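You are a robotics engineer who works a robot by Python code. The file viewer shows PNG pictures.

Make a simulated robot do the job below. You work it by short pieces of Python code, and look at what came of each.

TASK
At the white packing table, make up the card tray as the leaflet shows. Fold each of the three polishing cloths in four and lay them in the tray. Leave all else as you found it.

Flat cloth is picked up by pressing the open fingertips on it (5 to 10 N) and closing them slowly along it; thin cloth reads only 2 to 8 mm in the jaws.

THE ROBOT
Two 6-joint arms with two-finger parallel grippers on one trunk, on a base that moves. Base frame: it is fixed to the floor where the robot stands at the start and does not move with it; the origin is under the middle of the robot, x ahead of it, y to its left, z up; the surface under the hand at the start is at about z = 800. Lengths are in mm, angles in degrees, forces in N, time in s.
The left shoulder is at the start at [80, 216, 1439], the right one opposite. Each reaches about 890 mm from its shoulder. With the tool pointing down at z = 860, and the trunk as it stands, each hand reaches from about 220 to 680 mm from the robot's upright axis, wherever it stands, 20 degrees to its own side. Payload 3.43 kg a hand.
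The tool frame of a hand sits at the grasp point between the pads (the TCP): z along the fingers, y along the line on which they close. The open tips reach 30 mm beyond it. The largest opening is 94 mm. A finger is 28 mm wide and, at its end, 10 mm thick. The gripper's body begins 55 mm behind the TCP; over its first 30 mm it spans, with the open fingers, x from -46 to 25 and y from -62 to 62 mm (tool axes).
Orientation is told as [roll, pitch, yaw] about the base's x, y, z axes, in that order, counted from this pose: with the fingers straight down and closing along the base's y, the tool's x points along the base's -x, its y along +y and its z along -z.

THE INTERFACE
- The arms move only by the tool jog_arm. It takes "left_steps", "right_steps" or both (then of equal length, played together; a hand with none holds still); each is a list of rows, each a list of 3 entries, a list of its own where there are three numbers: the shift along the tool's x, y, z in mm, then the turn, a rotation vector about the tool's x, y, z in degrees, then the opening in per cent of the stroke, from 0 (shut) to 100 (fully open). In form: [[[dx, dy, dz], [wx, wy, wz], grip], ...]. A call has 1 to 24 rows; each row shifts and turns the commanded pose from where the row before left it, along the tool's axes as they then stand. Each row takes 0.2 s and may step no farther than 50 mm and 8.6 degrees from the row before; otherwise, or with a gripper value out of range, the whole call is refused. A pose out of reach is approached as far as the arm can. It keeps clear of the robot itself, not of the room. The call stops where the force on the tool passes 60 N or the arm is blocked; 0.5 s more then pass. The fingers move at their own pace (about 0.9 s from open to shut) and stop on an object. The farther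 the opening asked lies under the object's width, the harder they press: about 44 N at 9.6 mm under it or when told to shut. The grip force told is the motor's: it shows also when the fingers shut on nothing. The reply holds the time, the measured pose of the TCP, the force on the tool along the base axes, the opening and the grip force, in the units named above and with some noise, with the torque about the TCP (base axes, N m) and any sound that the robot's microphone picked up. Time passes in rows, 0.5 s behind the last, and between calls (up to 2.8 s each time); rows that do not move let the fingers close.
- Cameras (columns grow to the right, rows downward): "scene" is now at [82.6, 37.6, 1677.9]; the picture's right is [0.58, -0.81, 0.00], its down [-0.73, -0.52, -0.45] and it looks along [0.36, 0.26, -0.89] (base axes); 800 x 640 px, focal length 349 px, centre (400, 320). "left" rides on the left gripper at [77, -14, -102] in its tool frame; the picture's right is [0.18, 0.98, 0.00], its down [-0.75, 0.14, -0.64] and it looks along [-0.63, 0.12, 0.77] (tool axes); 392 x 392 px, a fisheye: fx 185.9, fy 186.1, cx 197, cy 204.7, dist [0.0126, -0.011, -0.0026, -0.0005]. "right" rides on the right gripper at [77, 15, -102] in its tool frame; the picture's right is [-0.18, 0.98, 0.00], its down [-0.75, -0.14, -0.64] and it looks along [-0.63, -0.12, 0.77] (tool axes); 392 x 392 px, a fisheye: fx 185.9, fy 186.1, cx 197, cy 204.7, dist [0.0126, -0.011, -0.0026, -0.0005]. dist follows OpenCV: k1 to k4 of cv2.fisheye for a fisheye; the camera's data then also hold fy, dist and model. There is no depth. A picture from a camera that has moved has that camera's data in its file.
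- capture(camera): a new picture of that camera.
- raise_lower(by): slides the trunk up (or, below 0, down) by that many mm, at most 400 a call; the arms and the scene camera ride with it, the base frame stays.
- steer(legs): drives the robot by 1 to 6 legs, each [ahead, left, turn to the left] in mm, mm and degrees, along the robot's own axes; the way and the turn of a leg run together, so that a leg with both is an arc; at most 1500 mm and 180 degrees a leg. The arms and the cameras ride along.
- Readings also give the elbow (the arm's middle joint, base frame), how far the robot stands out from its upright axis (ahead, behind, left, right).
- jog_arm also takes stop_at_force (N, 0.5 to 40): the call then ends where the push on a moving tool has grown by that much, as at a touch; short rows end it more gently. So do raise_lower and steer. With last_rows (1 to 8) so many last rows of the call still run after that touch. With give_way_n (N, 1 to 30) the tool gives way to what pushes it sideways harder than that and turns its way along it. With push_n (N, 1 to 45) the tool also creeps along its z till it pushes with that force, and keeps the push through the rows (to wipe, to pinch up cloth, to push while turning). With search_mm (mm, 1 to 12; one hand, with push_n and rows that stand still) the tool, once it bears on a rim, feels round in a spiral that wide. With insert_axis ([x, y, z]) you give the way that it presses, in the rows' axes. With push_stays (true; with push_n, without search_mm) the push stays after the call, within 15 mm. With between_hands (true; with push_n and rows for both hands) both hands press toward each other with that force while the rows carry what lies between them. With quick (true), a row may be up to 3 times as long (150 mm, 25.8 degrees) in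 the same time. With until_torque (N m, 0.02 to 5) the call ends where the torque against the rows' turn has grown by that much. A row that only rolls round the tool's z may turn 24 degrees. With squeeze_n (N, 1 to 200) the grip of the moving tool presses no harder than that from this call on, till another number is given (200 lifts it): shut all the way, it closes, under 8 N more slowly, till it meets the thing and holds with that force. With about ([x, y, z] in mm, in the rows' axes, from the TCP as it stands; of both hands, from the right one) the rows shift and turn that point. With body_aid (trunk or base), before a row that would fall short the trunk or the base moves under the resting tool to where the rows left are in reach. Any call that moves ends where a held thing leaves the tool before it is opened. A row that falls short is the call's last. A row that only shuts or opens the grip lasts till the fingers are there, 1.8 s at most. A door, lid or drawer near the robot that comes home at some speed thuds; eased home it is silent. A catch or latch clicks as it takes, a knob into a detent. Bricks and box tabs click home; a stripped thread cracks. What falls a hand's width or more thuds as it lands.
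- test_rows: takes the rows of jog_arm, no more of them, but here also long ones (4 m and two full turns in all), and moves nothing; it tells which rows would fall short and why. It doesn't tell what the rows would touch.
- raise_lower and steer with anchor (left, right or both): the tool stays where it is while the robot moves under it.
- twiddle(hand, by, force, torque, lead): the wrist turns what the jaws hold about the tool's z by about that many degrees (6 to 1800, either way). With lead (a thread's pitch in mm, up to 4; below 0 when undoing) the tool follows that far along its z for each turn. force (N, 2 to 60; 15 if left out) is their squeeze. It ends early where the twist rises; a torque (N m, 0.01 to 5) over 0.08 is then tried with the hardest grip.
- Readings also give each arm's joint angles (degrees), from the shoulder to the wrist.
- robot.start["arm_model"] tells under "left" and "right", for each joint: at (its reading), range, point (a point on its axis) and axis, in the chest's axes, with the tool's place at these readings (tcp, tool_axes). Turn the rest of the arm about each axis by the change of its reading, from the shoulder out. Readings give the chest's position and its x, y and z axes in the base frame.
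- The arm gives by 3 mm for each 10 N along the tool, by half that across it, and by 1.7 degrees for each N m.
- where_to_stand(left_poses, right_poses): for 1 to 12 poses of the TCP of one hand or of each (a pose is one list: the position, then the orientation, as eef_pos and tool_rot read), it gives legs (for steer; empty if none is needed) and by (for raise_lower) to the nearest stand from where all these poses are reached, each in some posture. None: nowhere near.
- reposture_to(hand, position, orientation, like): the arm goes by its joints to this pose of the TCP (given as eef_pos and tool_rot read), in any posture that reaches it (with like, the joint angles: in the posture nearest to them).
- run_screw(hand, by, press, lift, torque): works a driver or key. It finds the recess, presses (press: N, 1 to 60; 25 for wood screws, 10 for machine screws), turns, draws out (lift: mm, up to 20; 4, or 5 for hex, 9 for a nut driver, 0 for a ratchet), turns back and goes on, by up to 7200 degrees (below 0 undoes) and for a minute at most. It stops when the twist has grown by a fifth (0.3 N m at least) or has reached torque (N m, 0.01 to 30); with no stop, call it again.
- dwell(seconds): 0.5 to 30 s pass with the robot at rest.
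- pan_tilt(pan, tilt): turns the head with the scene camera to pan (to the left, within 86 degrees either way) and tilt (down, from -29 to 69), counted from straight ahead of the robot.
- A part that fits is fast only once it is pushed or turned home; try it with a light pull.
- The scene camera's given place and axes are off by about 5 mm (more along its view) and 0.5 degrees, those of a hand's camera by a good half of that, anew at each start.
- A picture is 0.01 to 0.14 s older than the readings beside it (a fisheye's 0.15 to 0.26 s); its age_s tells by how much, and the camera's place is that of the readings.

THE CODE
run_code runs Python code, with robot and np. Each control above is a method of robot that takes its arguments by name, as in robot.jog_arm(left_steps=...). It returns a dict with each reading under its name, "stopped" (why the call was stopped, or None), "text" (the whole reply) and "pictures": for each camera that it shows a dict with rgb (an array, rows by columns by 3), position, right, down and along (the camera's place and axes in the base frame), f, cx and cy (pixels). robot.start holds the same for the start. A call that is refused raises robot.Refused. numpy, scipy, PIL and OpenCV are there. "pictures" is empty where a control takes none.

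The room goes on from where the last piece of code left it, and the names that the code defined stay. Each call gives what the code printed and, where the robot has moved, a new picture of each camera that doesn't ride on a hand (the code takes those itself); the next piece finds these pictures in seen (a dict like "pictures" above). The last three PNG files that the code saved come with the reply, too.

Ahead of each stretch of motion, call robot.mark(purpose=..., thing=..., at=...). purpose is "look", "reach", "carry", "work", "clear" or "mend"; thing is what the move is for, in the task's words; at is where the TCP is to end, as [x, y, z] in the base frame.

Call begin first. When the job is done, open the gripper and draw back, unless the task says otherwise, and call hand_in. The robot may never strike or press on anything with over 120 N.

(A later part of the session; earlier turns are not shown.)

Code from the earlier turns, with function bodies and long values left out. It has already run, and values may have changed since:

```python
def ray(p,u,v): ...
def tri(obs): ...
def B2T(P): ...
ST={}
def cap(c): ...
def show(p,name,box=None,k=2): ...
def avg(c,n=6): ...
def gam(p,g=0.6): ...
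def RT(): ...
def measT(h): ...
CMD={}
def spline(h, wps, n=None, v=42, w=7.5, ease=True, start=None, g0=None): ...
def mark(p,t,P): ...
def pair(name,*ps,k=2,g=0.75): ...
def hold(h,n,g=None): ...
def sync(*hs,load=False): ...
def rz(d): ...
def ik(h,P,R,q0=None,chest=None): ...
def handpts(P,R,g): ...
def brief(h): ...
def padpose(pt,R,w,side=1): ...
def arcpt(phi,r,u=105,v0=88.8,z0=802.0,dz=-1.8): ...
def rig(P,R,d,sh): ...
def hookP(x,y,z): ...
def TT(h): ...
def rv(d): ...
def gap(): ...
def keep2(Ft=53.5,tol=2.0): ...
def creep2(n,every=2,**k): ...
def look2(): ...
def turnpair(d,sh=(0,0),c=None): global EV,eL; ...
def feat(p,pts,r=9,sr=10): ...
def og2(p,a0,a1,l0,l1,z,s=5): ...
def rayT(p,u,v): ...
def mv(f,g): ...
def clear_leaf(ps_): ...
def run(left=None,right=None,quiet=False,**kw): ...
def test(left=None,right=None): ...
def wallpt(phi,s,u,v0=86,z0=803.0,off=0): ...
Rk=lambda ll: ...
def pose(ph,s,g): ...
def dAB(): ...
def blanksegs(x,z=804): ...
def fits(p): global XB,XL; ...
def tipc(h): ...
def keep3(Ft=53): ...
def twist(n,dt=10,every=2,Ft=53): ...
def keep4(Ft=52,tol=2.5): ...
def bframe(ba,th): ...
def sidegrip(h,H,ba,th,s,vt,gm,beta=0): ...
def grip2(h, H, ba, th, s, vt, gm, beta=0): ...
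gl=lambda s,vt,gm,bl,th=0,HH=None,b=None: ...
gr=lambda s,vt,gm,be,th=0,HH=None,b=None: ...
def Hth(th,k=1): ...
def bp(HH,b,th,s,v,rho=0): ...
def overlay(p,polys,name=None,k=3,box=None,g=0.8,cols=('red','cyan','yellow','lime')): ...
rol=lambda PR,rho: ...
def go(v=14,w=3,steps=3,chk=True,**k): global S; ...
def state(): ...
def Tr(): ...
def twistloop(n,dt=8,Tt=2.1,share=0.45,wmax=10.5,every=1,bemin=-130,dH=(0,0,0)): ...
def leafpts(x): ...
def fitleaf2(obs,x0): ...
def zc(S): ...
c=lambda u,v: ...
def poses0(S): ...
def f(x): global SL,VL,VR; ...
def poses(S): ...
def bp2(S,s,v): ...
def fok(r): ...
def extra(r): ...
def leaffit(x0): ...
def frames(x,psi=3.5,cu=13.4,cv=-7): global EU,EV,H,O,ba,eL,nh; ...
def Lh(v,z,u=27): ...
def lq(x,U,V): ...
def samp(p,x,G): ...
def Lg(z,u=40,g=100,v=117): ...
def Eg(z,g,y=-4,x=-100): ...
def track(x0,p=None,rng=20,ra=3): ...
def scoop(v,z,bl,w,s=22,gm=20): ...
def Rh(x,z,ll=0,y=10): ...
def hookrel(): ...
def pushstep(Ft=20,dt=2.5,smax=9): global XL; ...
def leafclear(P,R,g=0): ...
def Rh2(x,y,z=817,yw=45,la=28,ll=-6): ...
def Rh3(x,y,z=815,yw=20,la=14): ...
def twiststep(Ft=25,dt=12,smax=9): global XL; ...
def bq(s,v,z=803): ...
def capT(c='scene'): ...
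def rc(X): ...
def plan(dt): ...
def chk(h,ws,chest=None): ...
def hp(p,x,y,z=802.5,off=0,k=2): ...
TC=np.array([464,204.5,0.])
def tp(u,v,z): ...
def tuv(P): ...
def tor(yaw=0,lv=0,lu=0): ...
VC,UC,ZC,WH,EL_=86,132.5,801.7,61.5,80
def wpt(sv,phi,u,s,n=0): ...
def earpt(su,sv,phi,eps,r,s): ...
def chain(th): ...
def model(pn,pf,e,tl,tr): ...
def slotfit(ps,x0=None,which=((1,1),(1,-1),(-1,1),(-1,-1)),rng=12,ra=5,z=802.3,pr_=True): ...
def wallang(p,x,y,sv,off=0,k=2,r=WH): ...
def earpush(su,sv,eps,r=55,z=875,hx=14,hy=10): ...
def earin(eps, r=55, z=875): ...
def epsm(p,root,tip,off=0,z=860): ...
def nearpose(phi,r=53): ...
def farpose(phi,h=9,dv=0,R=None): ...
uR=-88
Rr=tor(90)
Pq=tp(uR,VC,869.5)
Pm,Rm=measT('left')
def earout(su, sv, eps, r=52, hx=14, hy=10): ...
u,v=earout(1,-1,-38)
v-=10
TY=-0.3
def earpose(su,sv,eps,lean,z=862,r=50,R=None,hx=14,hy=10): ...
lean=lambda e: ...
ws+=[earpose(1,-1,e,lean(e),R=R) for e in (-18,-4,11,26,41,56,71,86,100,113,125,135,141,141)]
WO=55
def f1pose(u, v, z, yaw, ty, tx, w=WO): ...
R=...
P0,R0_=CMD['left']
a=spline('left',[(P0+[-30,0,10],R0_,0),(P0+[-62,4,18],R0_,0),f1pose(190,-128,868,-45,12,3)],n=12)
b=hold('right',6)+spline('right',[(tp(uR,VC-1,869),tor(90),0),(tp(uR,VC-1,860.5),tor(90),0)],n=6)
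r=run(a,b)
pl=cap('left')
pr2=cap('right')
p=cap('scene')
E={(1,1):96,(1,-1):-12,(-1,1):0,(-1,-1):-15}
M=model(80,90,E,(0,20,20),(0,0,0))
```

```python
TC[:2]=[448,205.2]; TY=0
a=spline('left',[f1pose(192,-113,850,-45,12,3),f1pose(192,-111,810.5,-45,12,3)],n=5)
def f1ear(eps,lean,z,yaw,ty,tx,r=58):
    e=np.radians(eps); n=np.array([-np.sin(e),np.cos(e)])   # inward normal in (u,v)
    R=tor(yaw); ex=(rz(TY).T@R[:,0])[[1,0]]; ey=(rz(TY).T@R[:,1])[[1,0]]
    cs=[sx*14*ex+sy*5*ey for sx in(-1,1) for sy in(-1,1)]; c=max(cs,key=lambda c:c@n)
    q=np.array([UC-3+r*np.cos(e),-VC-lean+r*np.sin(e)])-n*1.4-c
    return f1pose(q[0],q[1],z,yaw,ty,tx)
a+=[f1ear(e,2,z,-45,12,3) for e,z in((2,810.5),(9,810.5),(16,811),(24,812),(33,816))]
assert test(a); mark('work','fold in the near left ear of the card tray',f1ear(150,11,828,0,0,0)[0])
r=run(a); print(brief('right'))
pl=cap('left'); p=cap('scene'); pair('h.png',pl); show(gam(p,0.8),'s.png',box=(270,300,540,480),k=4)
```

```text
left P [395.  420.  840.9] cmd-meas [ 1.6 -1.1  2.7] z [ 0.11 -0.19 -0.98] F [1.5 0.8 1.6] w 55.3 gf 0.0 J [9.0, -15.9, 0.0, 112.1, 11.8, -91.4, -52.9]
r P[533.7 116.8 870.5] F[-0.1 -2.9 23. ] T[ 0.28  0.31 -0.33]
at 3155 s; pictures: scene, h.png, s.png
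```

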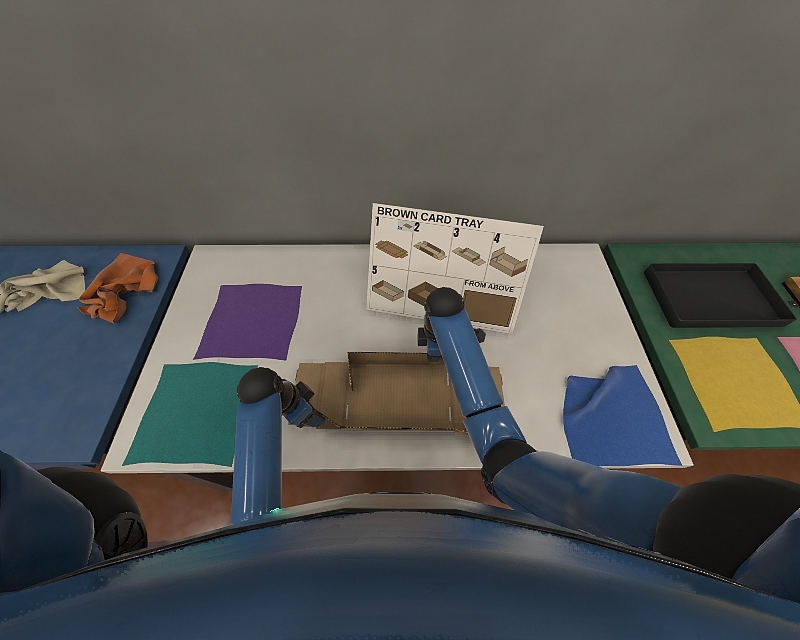

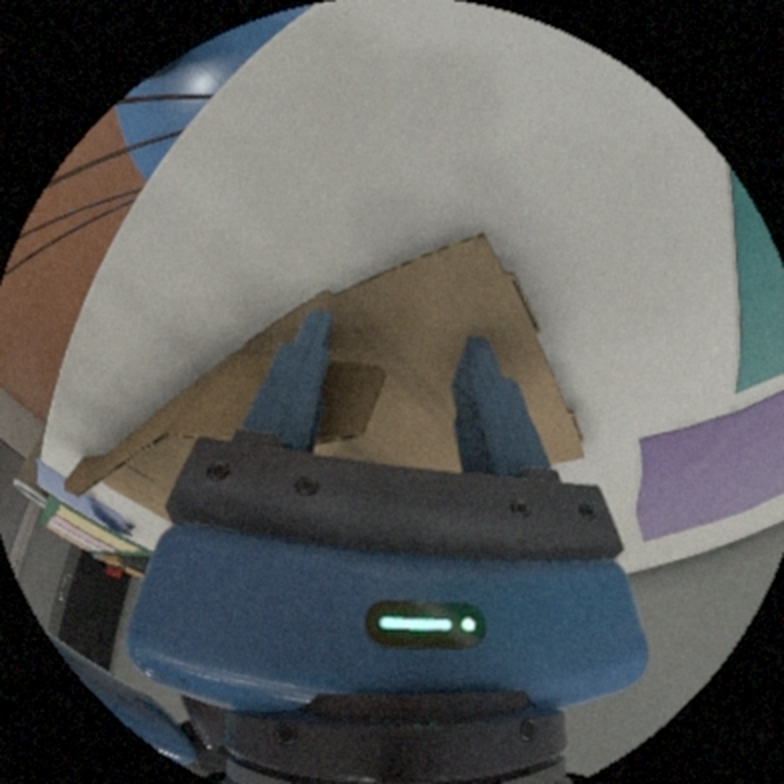

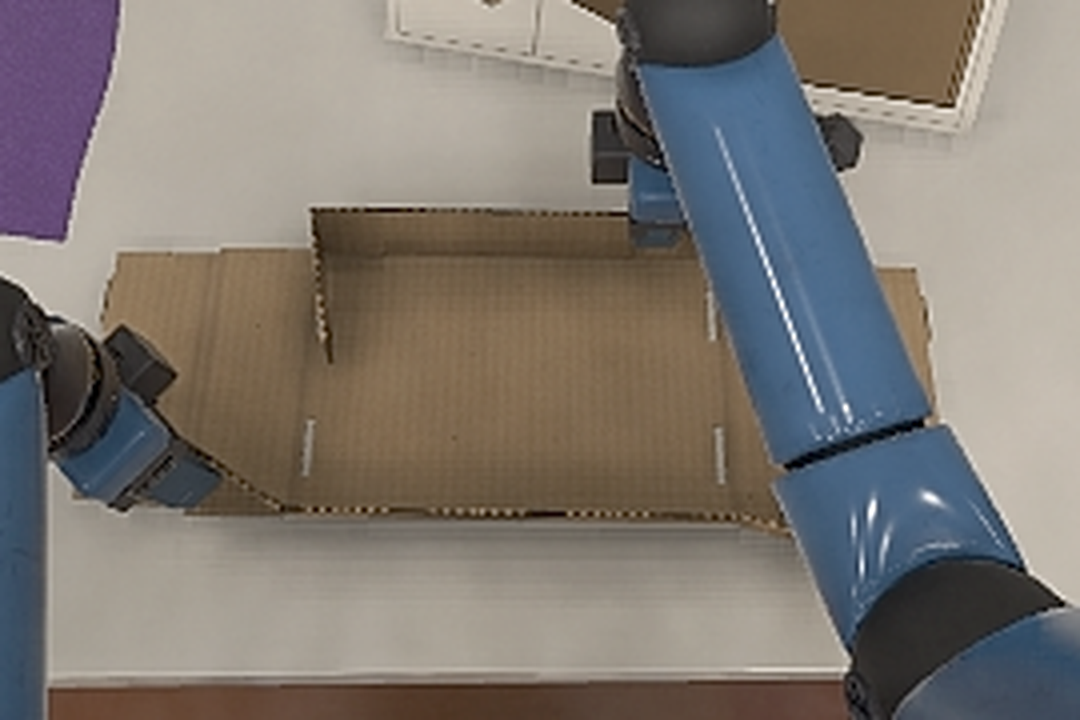

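```python
a=[]
for e in (43,54,65,76,87,98,109,120,130,139,146,151,153,153):
    f=np.clip((e-33)/75,0,1); a.append(f1ear(e,np.interp(e,[33,90,140],[3,7,11]),np.interp(e,[33,65],[817,831]),-45*(1-f),12*(1-f),3*(1-f)))
assert test(a)
r=run(a); print(brief('right')); p1=cap('scene'); pl1=cap('left')
a=[f1ear(e,np.interp(e,[33,90,140],[3,7,11]),z,0,0,0) for e,z in ((145,831),(132,831),(118,831),(104,831),(90,832),(76,834),(62,838))]
r=run(a)
pl=cap('left'); p=cap('scene'); pair('h.png',pl1,pl); show(gam(p,0.8),'s.png',box=(270,300,540,480),k=4)
```

```text
left P [389.7 322.7 858.7] cmd-meas [ 2.9 -1.6  2.3] z [ 0.01 -0.01 -1.  ] F [ 1.3  2.6 -0.1] w 55.3 gf 0.1 J [-19.4, -11.0, 0.0, 112.0, 0.2, -100.7, 19.1]
r P[533.8 116.9 870.4] F[ 0.3 -3.1 22.9] T[ 0.19  0.34 -0.31]
left P [390.7 401.9 865.1] cmd-meas [ 2.8 -1.2  2.9] z [ 0.01 -0.01 -1.  ] F [0.7 1.7 0.9] w 55.3 gf 0.1 J [-3.2, -13.3, 0.0, 115.1, 0.5, -101.6, 3.0]
at 3160 s; pictures: scene, h.png, s.png
```

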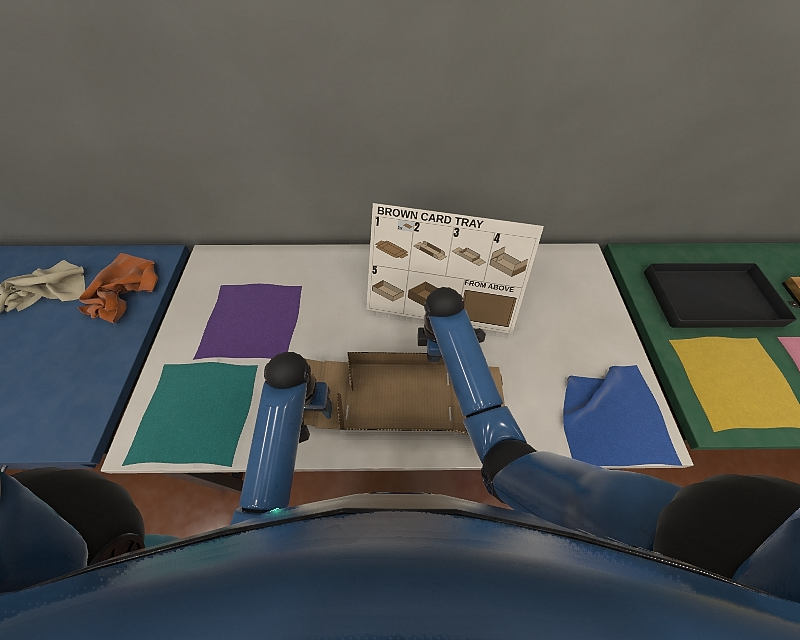

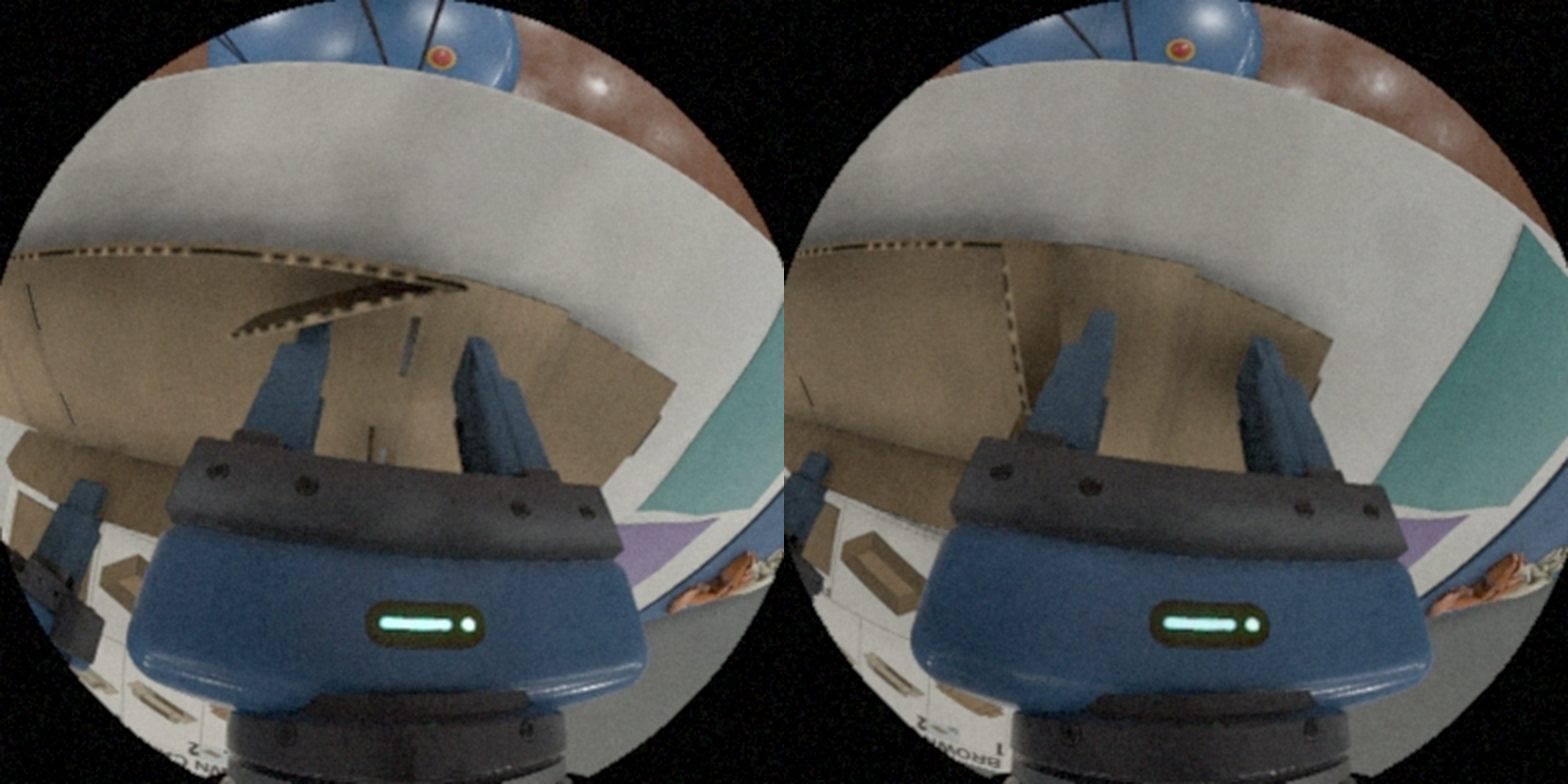

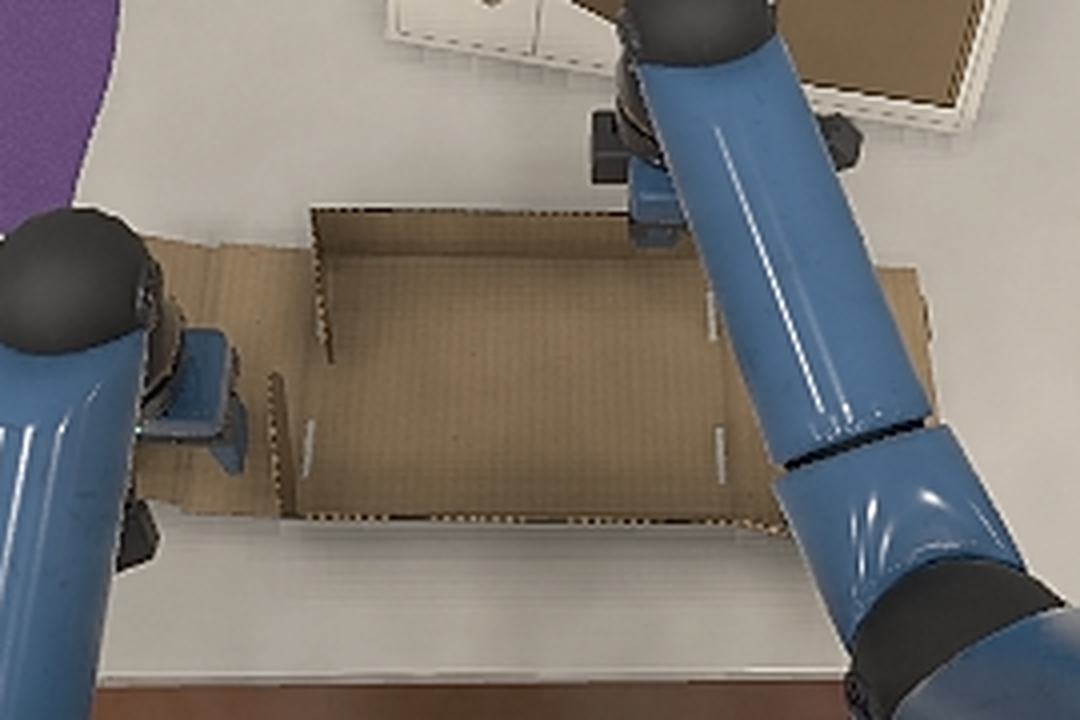

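```python
def hitv(p,x,y,v,off=0,k=2):
    w=RT().T@ray(p,(x-off+0.5)/k-0.5,(y+0.5)/k-0.5); o=B2T(p['position']); o2=tuv(o); w2=tuv(o+w)-o2
    return (o2+w2*(v-o2[1])/w2[1]).round(1)
for nm,q in (('corner',(1332,341)),('outer end',(1194,265))):
    print(nm,[tuv(hp(pl,*q,z=z,off=784)).round(1) for z in (803,815,825,835)])
print([tuv(hp(pl1,677,383,z=z)).round(1) for z in (803,815,825,835)], tuv(hp(pl1,568,311)).round(1))
X,e=tri([(pl,(1332-784)/2-.25,341/2-.25),(pl1,677/2-.25,383/2-.25)]); print(tuv(B2T(X)).round(1),e)
def endpose(su,Bx,Bz,tau,w,v=0,ref='B',h='left'):
    # inner fingertip's outer corner (B) or outer pad's tip edge (A) at (x outward of the end crease, z above the table)
    R=tor(0,0,-su*tau); y=-su*(w/2+10) if ref=='B' else su*w/2
    return tp(su*(UC+Bx),v,800.5+Bz)-R@np.array([0,y,30]),R,w/0.94
path=[(128,18,45,0),(110,20,45,0),(98,38,45,8),(78,62,46,30),(52,79,47,50),(29,86,48,54),(7,89,48,54),(-15,89,48,54)]
for q in path:
    P,R,g=endpose(1,*q); qq,vv=ik('left',P,R); print(q,qq.round(),vv,handpts(P,R,g)[:,2].min().round(), (tuv(P+R@[0,q[3]/2,30])-[UC,0,800.5]).round())
```

```text
corner [array([278.6, -59.8, 803. ]), array([271.7, -65.3, 815. ]), array([266. , -69.9, 825. ]), array([260.2, -74.5, 835. ])]
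outer end [array([199.1, -83.7, 803. ]), array([198. , -87.4, 815. ]), array([197.1, -90.6, 825. ]), array([196.3, -93.7, 835. ])]
[array([300.8, -59.4, 803. ]), array([285.9, -65.2, 815. ]), array([273.5, -70.1, 825. ]), array([261.1, -75. , 835. ])] [200.1 -82.1 802.5]
[259.3 -75.4 836.5] [0.23356985237739866, 0.23356985237720074]
(128, 18, 45, 0) [  34.    7.    0.   76.   38. -108.  -29.] 0.0 804.0 [135.   0.  11.]
(110, 20, 45, 0) [  32.    6.    0.   79.   39. -108.  -27.] 0.0 806.0 [117.   0.  13.]
(98, 38, 45, 8) [  30.    5.    0.   83.   40. -109.  -24.] 0.0 819.0 [111.   0.  25.]
(78, 62, 46, 30) [  29.    3.    0.   87.   42. -111.  -21.] 0.0 827.0 [106.   0.  33.]
(52, 79, 47, 50) [  27.    2.    0.   90.   44. -111.  -18.] 0.0 828.0 [93.  0. 35.]
(29, 86, 48, 54) [  24.    1.    0.   92.   46. -109.  -15.] 0.0 832.0 [72.  0. 38.]
(7, 89, 48, 54) [  21.   -1.    0.   94.   47. -107.  -12.] 0.0 835.0 [50.  0. 41.]
(-15, 89, 48, 54) [  17.   -2.    0.   95.   47. -105.   -9.] 0.0 835.0 [28.  0. 41.]
at 3160 s; pictures: none, as the robot has not moved
```

```python
TC[:2]=[449,205.2]; TY=-1.0; sync('left')
P0,R0_=CMD['left']
a=spline('left',[(P0+[10,10,24],R0_,30),endpose(1,146,62,25,0),endpose(1,140,24,40,0),endpose(1,114,21,40,0)],v=30)
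assert test(a); mark('reach','left end wall of the card tray',a[-1][0])
r=run(a); assert not r['stopped']; p0=cap('left')
ws=[endpose(1,*q) for q in [(107,28,41,0),(99,39,42,6),(89,52,43,18),(78,63,44,30),(65,73,45,42),(52,80,46,52),(40,84,47,54),(29,87,48,54)]]
mark('work','raise the left end wall of the card tray',endpose(1,-36,88,48,54)[0])
r=run(ws); print(brief('right'))
pl=cap('left'); p=cap('scene'); pr2=cap('right'); pair('h.png',p0,pl); show(gam(p,0.8),'s.png',box=(270,300,540,480),k=4)
```

```text
left P [453.4 479.1 838.8] cmd-meas [ 0.4 -0.5 -0.7] z [-0.01 -0.64 -0.77] F [1.7 2.5 0.2] w 0.0 gf 34.0 J [29.7, 5.4, 0.0, 82.5, 35.3, -107.3, -25.2]
left P [452.6 414.6 880.5] cmd-meas [ 0.  -0.9 -0.4] z [-0.01 -0.74 -0.67] F [2.9 2.4 0.9] w 54.6 gf 0.3 J [23.8, 1.6, 0.0, 90.9, 45.8, -109.6, -14.7]
r P[533.7 116.9 870.4] F[-0.2 -3.  23.1] T[ 0.13  0.24 -0.22]
at 3165 s; pictures: scene, h.png, s.png
```

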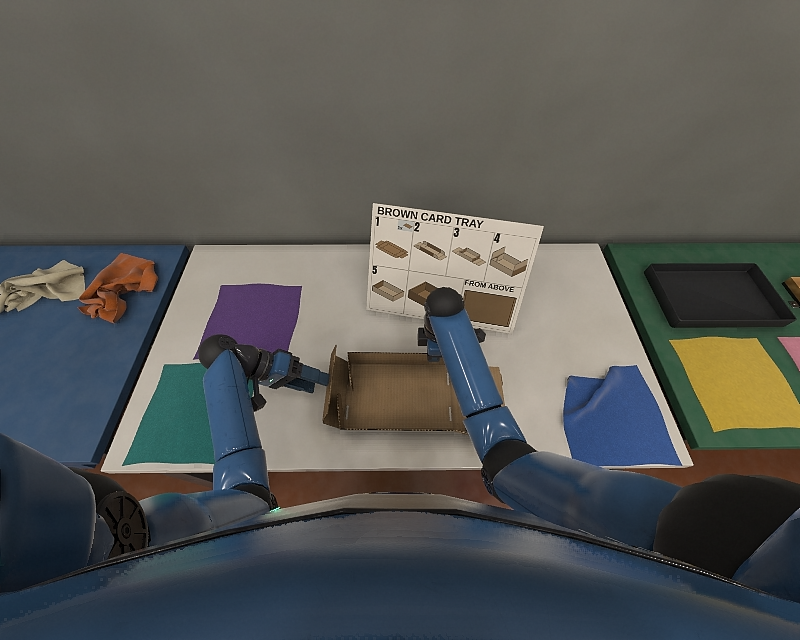

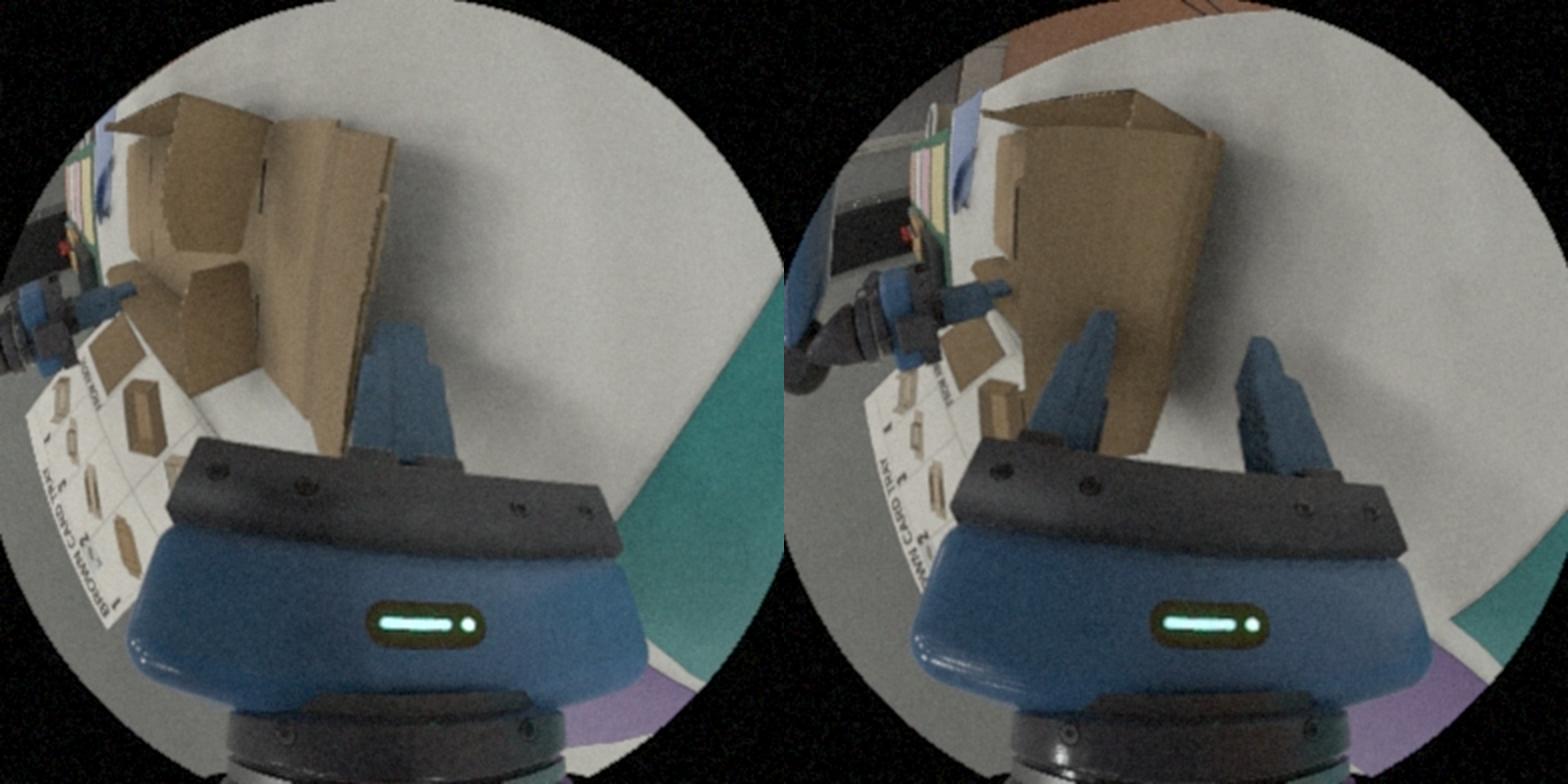

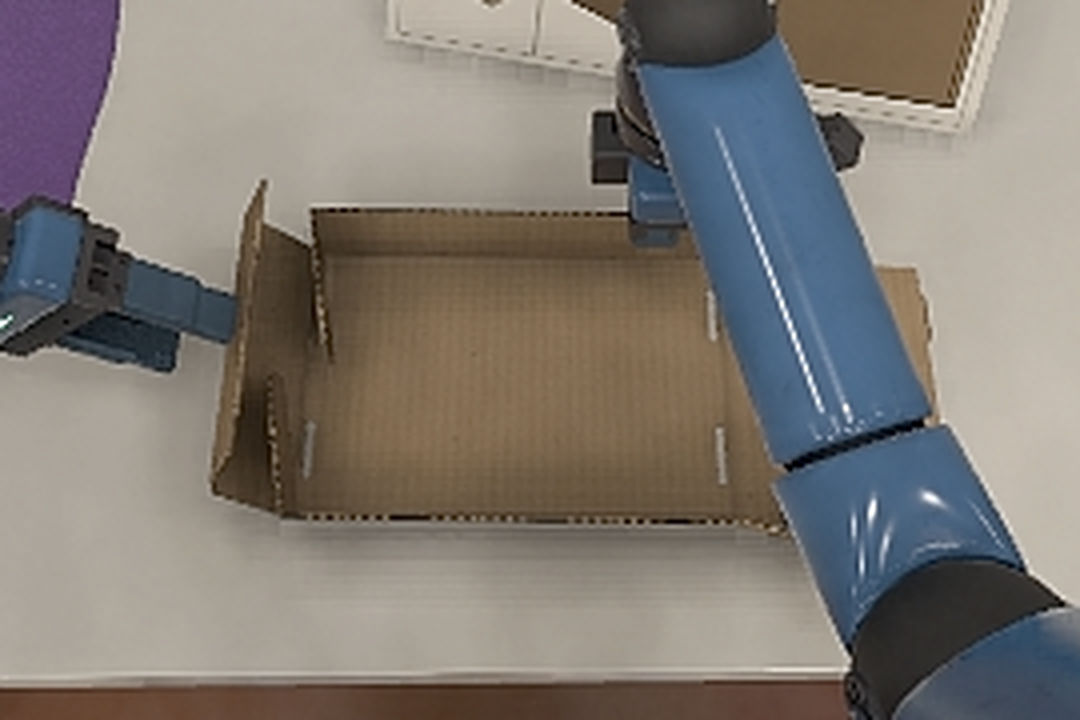

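```python
ws=[endpose(1,*q) for q in [(20,89,48,54),(9,90,48,54),(-2,90,48,54),(-13,90,48,54)]]
ws+=[endpose(1,*q,ref='A') for q in [(19,42,48,54),(11,42,47,54),(6,42,43,54),(5,42,37,53),(5,42,31,51),(5,42,25,49),(5,42,20,47)]]
assert test(ws)
r=run(ws,stop_at_force=20); print(brief('right'))
pl=cap('left'); p=cap('scene'); pr2=cap('right'); pair('h.png',pl,pr2); show(gam(p,0.8),'s.png',box=(270,300,540,480),k=4)
```

```text
left P [452.  331.3 880.3] cmd-meas [-0.8 -0.5 -1.6] z [-0.   -0.35 -0.94] F [3.4 3.7 4.1] w 48.6 gf 0.3 J [-2.8, -3.2, 0.0, 106.0, 20.6, -101.3, 6.7]
r P[533.7 116.9 870.4] F[ 0.2 -2.9 22.5] T[ 0.12  0.22 -0.22]
at 3169 s; pictures: scene, h.png, s.png
```

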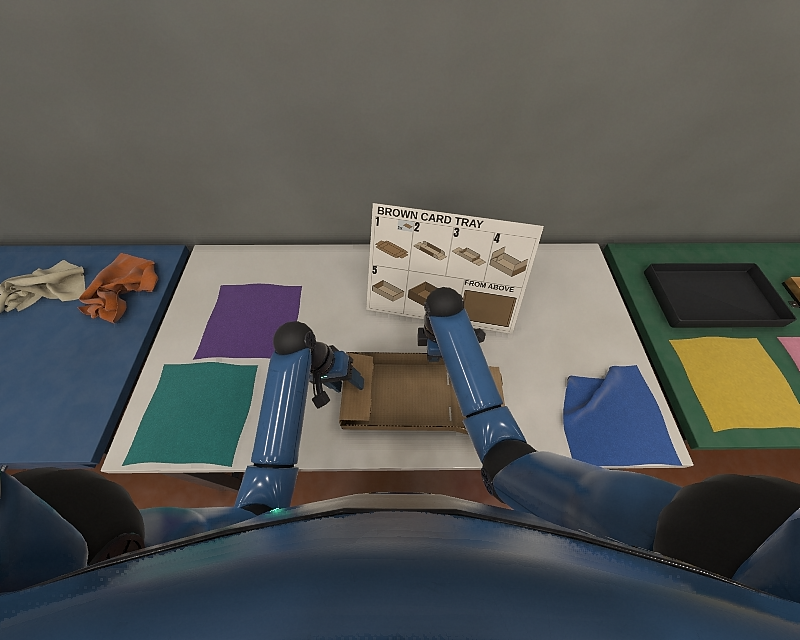

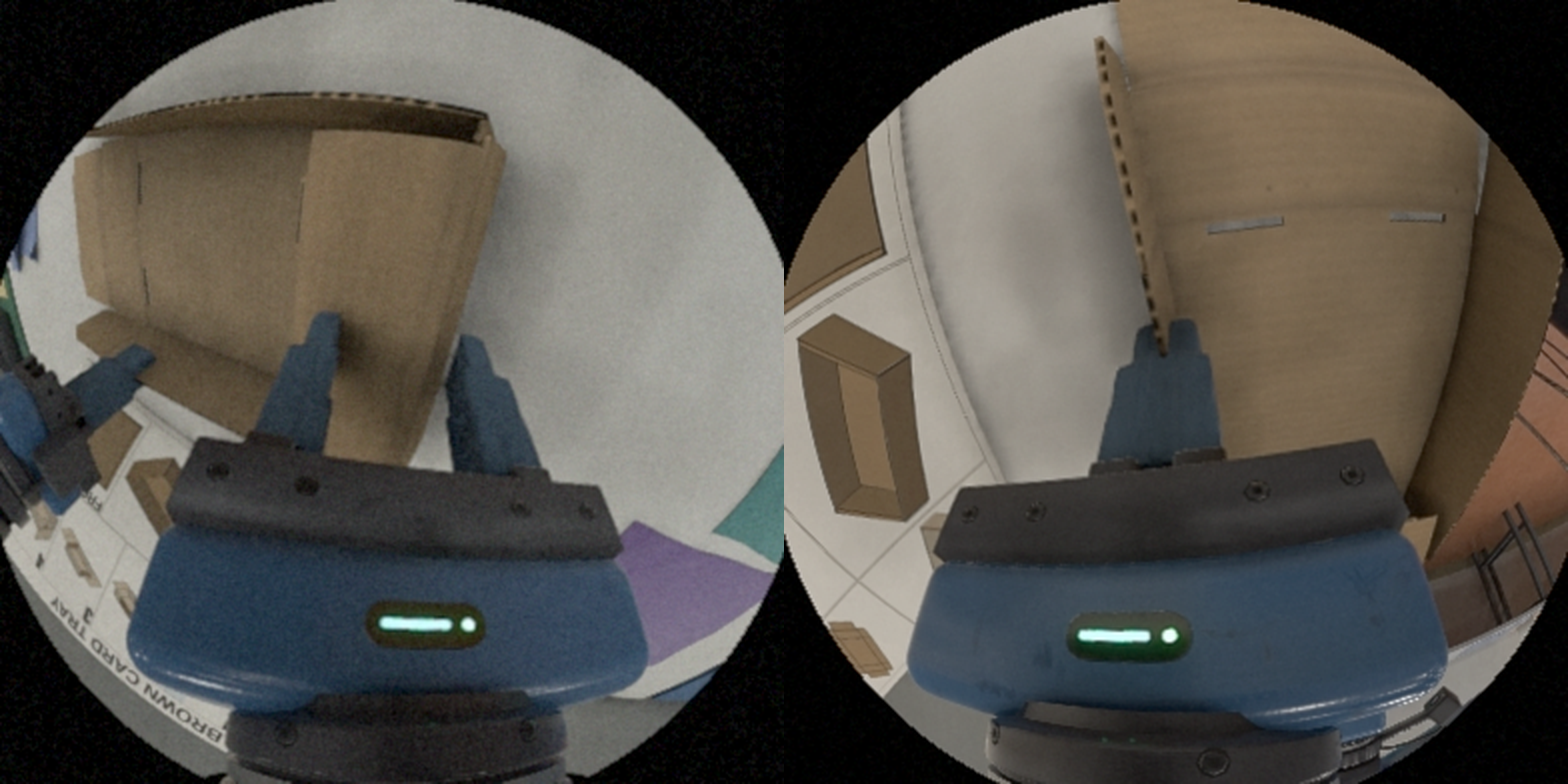

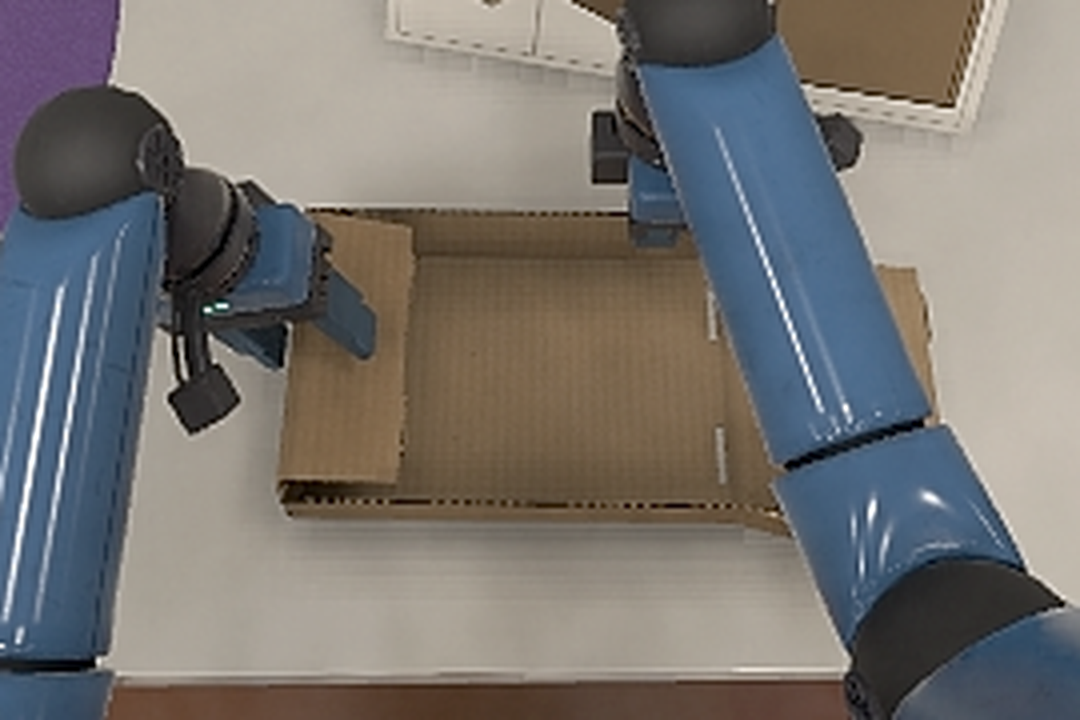

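```python
ws=[endpose(1,*q,ref='A') for q in [(4.5,42,14,43),(4,42,8,39),(4,42.5,3,35),(4,43,0,30),(3.5,43,0,25),(3.5,43,0,20),(3,43,0,15)]]
Pe,Re,_=endpose(1,2.5,43,0,9,ref='A'); ws+=[(Pe,Re,0)]*4
mark('work','fold the left inner wall over the ears',Pe)
r=run(ws); print(brief('left'),brief('right')); print([l for l in r['text'].split('\n') if 'sound' in l or 'click' in l])
pl=cap('left'); p=cap('scene'); pr2=cap('right'); pair('h.png',pl,pr2); show(gam(p,0.8),'s.png',box=(270,300,540,480),k=4)
```

```text
left P [452.2 333.3 875. ] cmd-meas [-0.9  2.4 -1.5] z [-0.   -0.02 -1.  ] F [ 1.8 -7.2  2.6] w 14.0 gf 41.6 J [-13.5, -1.7, 0.0, 105.6, 1.3, -103.9, 13.4]
l P[452.2 333.3 875. ] F[ 1.8 -7.2  2.6] T[-0.88  0.24 -0.03] r P[533.6 117.  870.4] F[-0.9  0.2 22.8] T[ 0.15  0.15 -0.36]
[]
at 3171 s; pictures: scene, h.png, s.png
```

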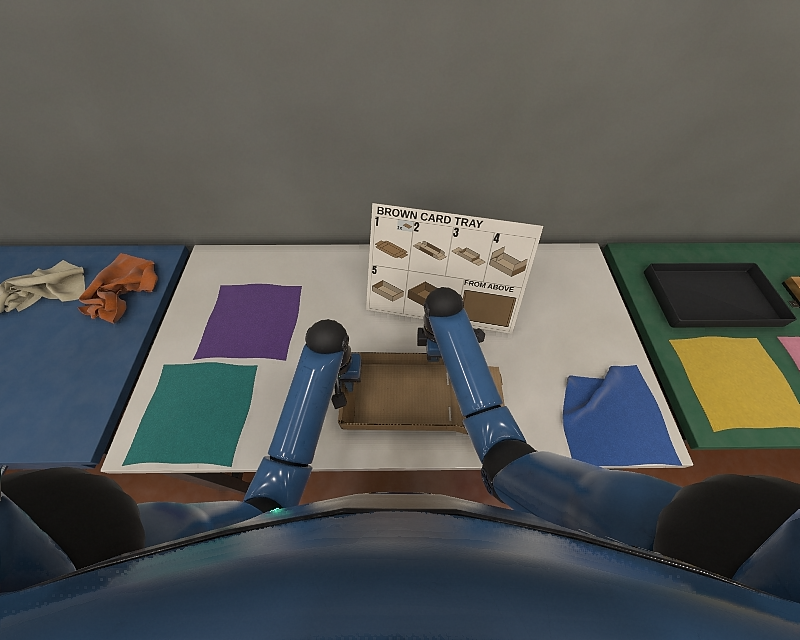

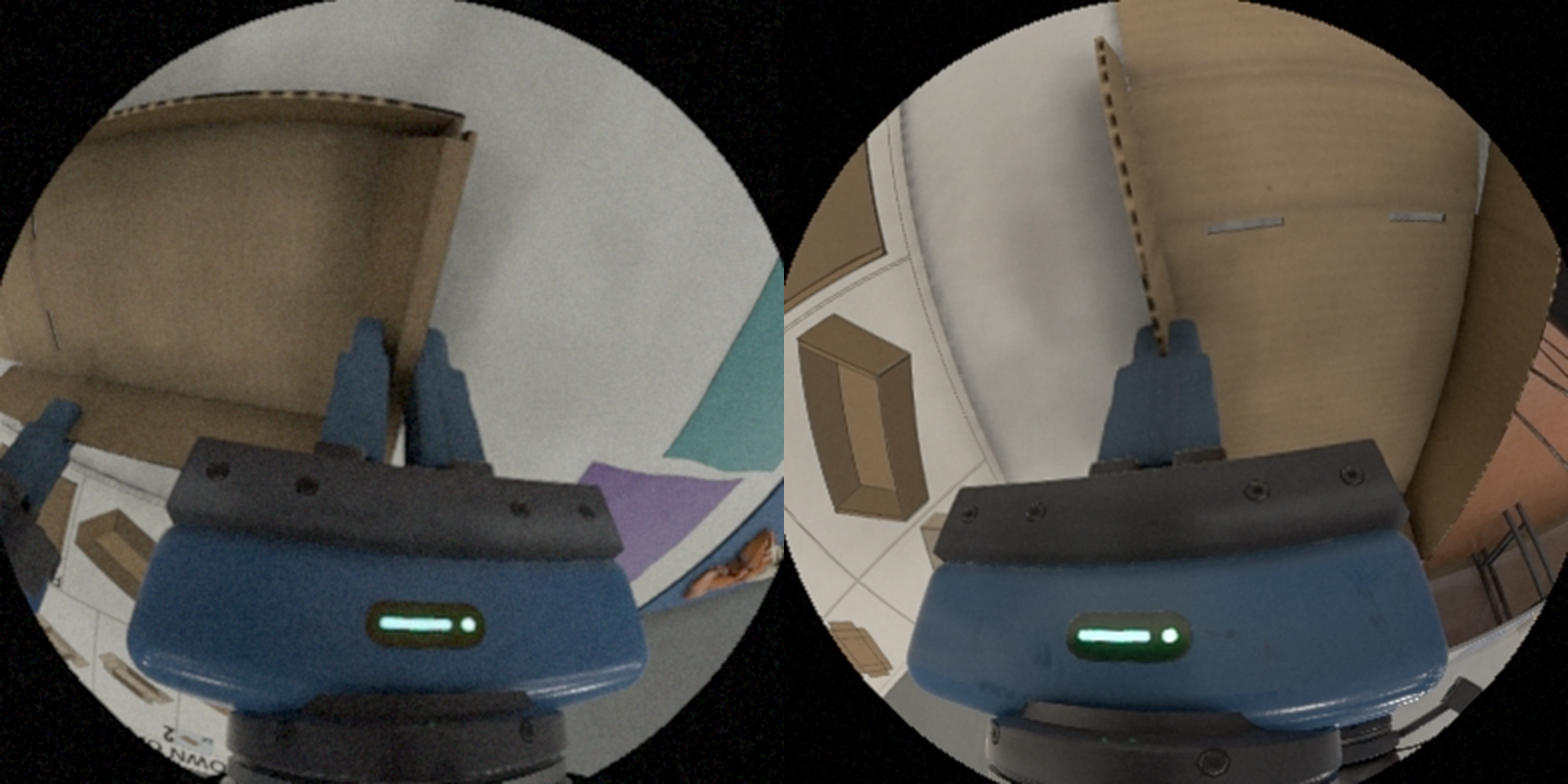

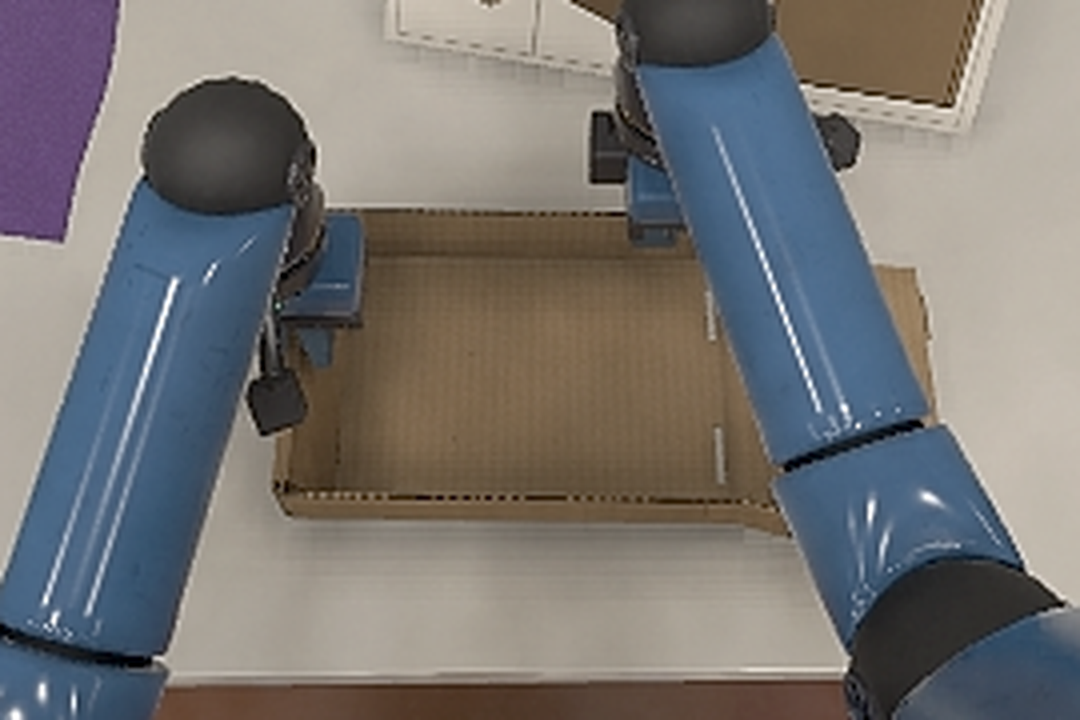

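```python
def snd(r): return [l for l in r['text'].split('\n') if any(k in l.lower() for k in('sound','click','heard','microphone'))]
show(gam(pl,0.6),'a.png',box=(130,30,290,230),k=5)
ws=[endpose(1,*q,ref='A') for q in [(3,43,2,20),(3,43,7,25),(3,42,11,27),(3,35,11,28),(3,27,11,29),(3,19,11,30),(3,12,10,31),(3,9,8,31),(3.5,9,4,27),(4,10,0,23),(5,11,-3,18)]]
Pe,Re,_=endpose(1,6,11,-4,14,ref='A'); ws+=[(Pe,Re,0)]*4
r=run(ws); print(brief('left'),brief('right'),snd(r))
pl=cap('left'); p=cap('scene'); show(gam(pl,0.6),'b.png',box=(130,30,290,230),k=5); show(gam(p,0.8),'s.png',box=(270,300,540,480),k=4)
```

```text
left P [451.8 334.5 841.1] cmd-meas [-0.5  0.2 -0.2] z [-0.    0.04 -1.  ] F [0.8 1.4 1.2] w 13.3 gf 43.8 J [-15.5, -1.7, 0.0, 99.6, -2.3, -98.7, 14.9]
l P[451.8 334.5 841.1] F[0.8 1.4 1.2] T[-1.26 -0.13  0.01] r P[533.8 116.6 870.4] F[ 1.1 -4.4 22.7] T[ 0.17  0.18 -0.33] []
at 3174 s; pictures: scene, a.png, b.png, s.png
```

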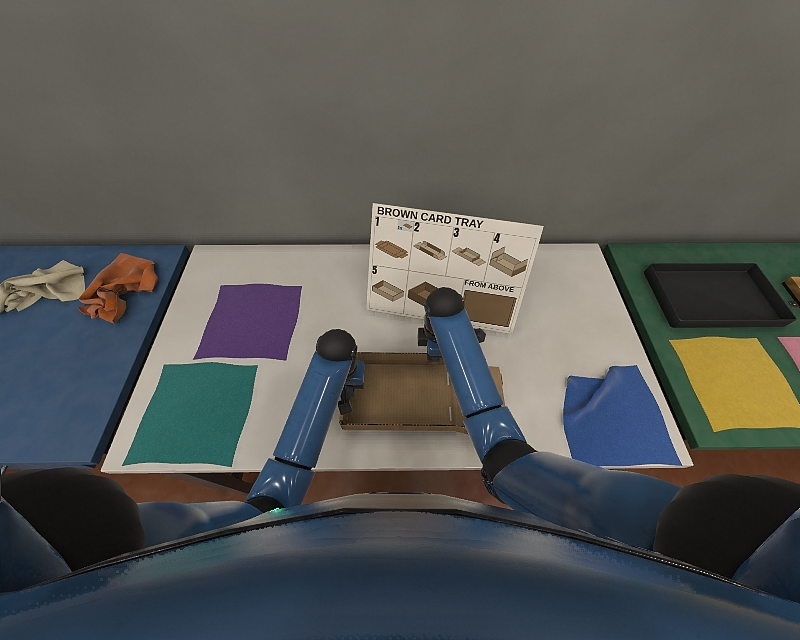

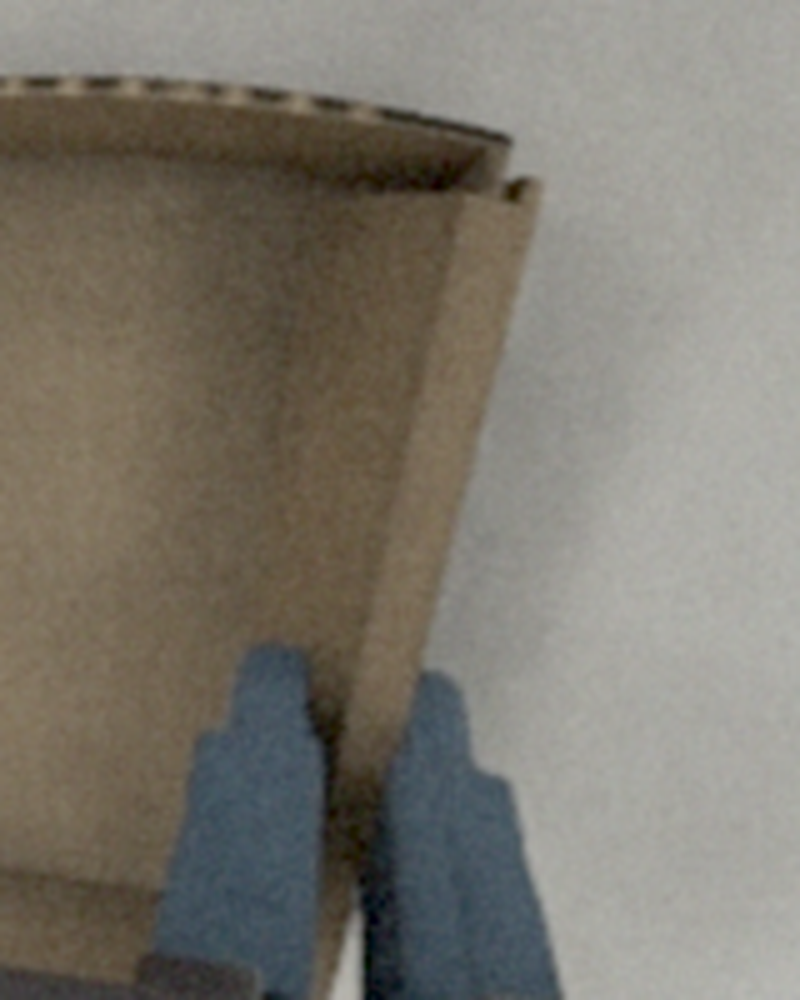

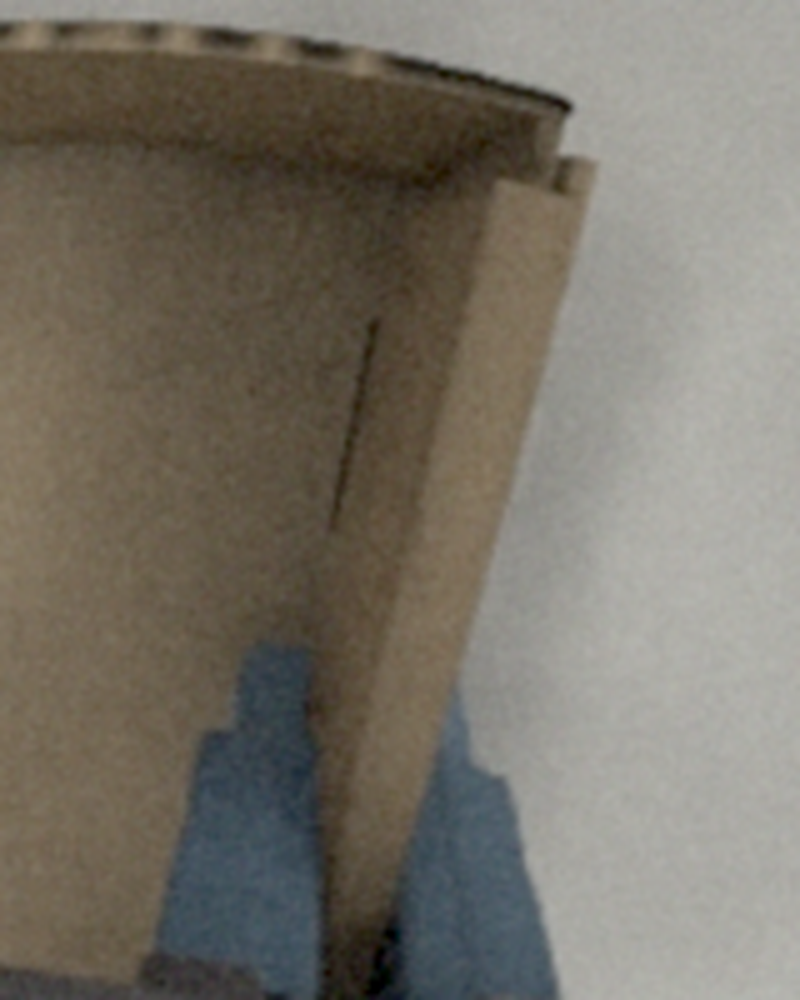

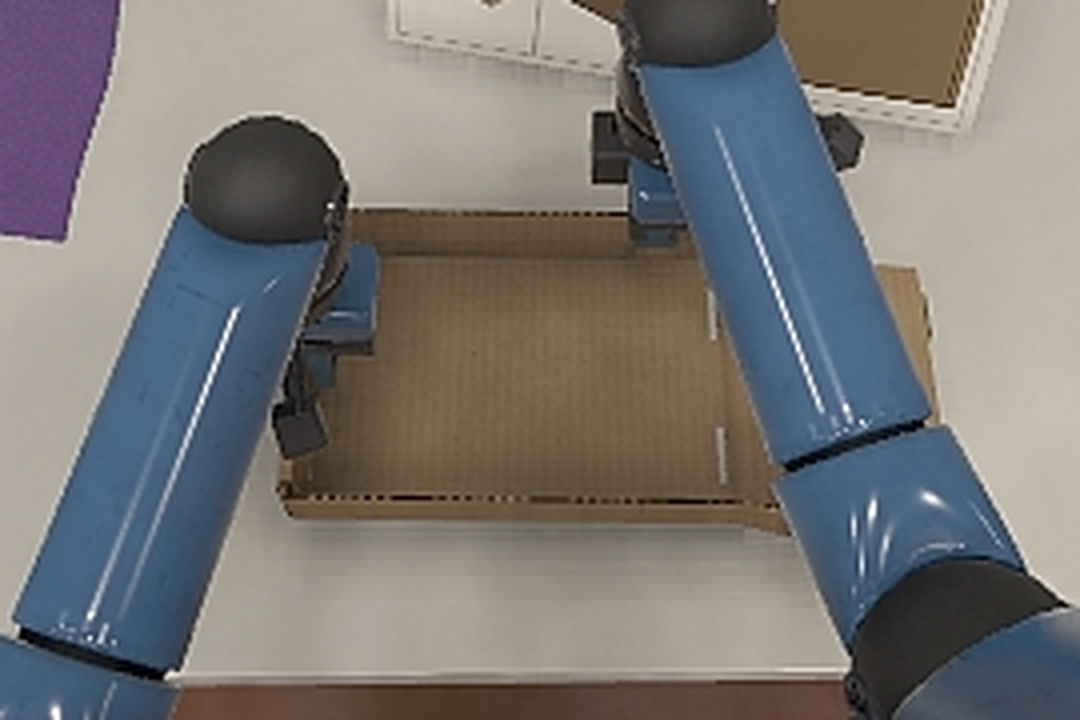

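```python
print(r['text'])
pl=avg('left',6); show(gam(pl,0.55),'b.png',box=(170,40,270,160),k=8)
```

```text
time_s: 3174.2
left_eef_pos: [166.1, 537.0, 841.1]
left_tool_rot: [2.4, 0.1, 35.8]
left_ft_force: [-0.2, 1.6, 1.2]
left_mean force: [-1.1, 1.66, 1.17]
left_wrist_torque: [-0.94, -0.85, 0.01]
left_grip_width: 13.3
left_finger_force: 43.8
left_joint angles: [-15.5, -1.7, 0.0, 99.6, -2.3, -98.7, 14.9]
left_elbow: [-126.0, 419.0, 1038.0]
right_eef_pos: [361.2, 410.0, 870.4]
right_tool_rot: [-0.1, -0.2, 126.2]
right_ft_force: [3.5, -2.9, 22.7]
right_mean force: [2.93, -2.8, 22.55]
right_wrist_torque: [0.03, 0.24, -0.33]
right_grip_width: 1.8
right_finger_force: 44.3
right_joint angles: [-17.2, 12.7, 0.0, 87.2, 0.2, -99.9, -72.9]
right_elbow: [172.0, 154.0, 1056.0]
left joints allow a turn about the tool's z of: [180.0, -150.0]
trunk travel left (down, up): [-733.0, 107.0]
robot x, y, heading: [-88.4, 187.0, 36.2]
stands out: [540.0, 360.0, 340.0, 380.0]
chest position: [-90.7, 186.9, 1401.5]
chest axes: [[0.8078, 0.5895, 0.0019], [-0.5895, 0.8078, -0.0002], [-0.0017, -0.0009, 1.0]]
head pan, tilt: [0.1, 58.0]
stops so far: 3, the hardest at 98 N
at 3174 s; pictures: b.png
```

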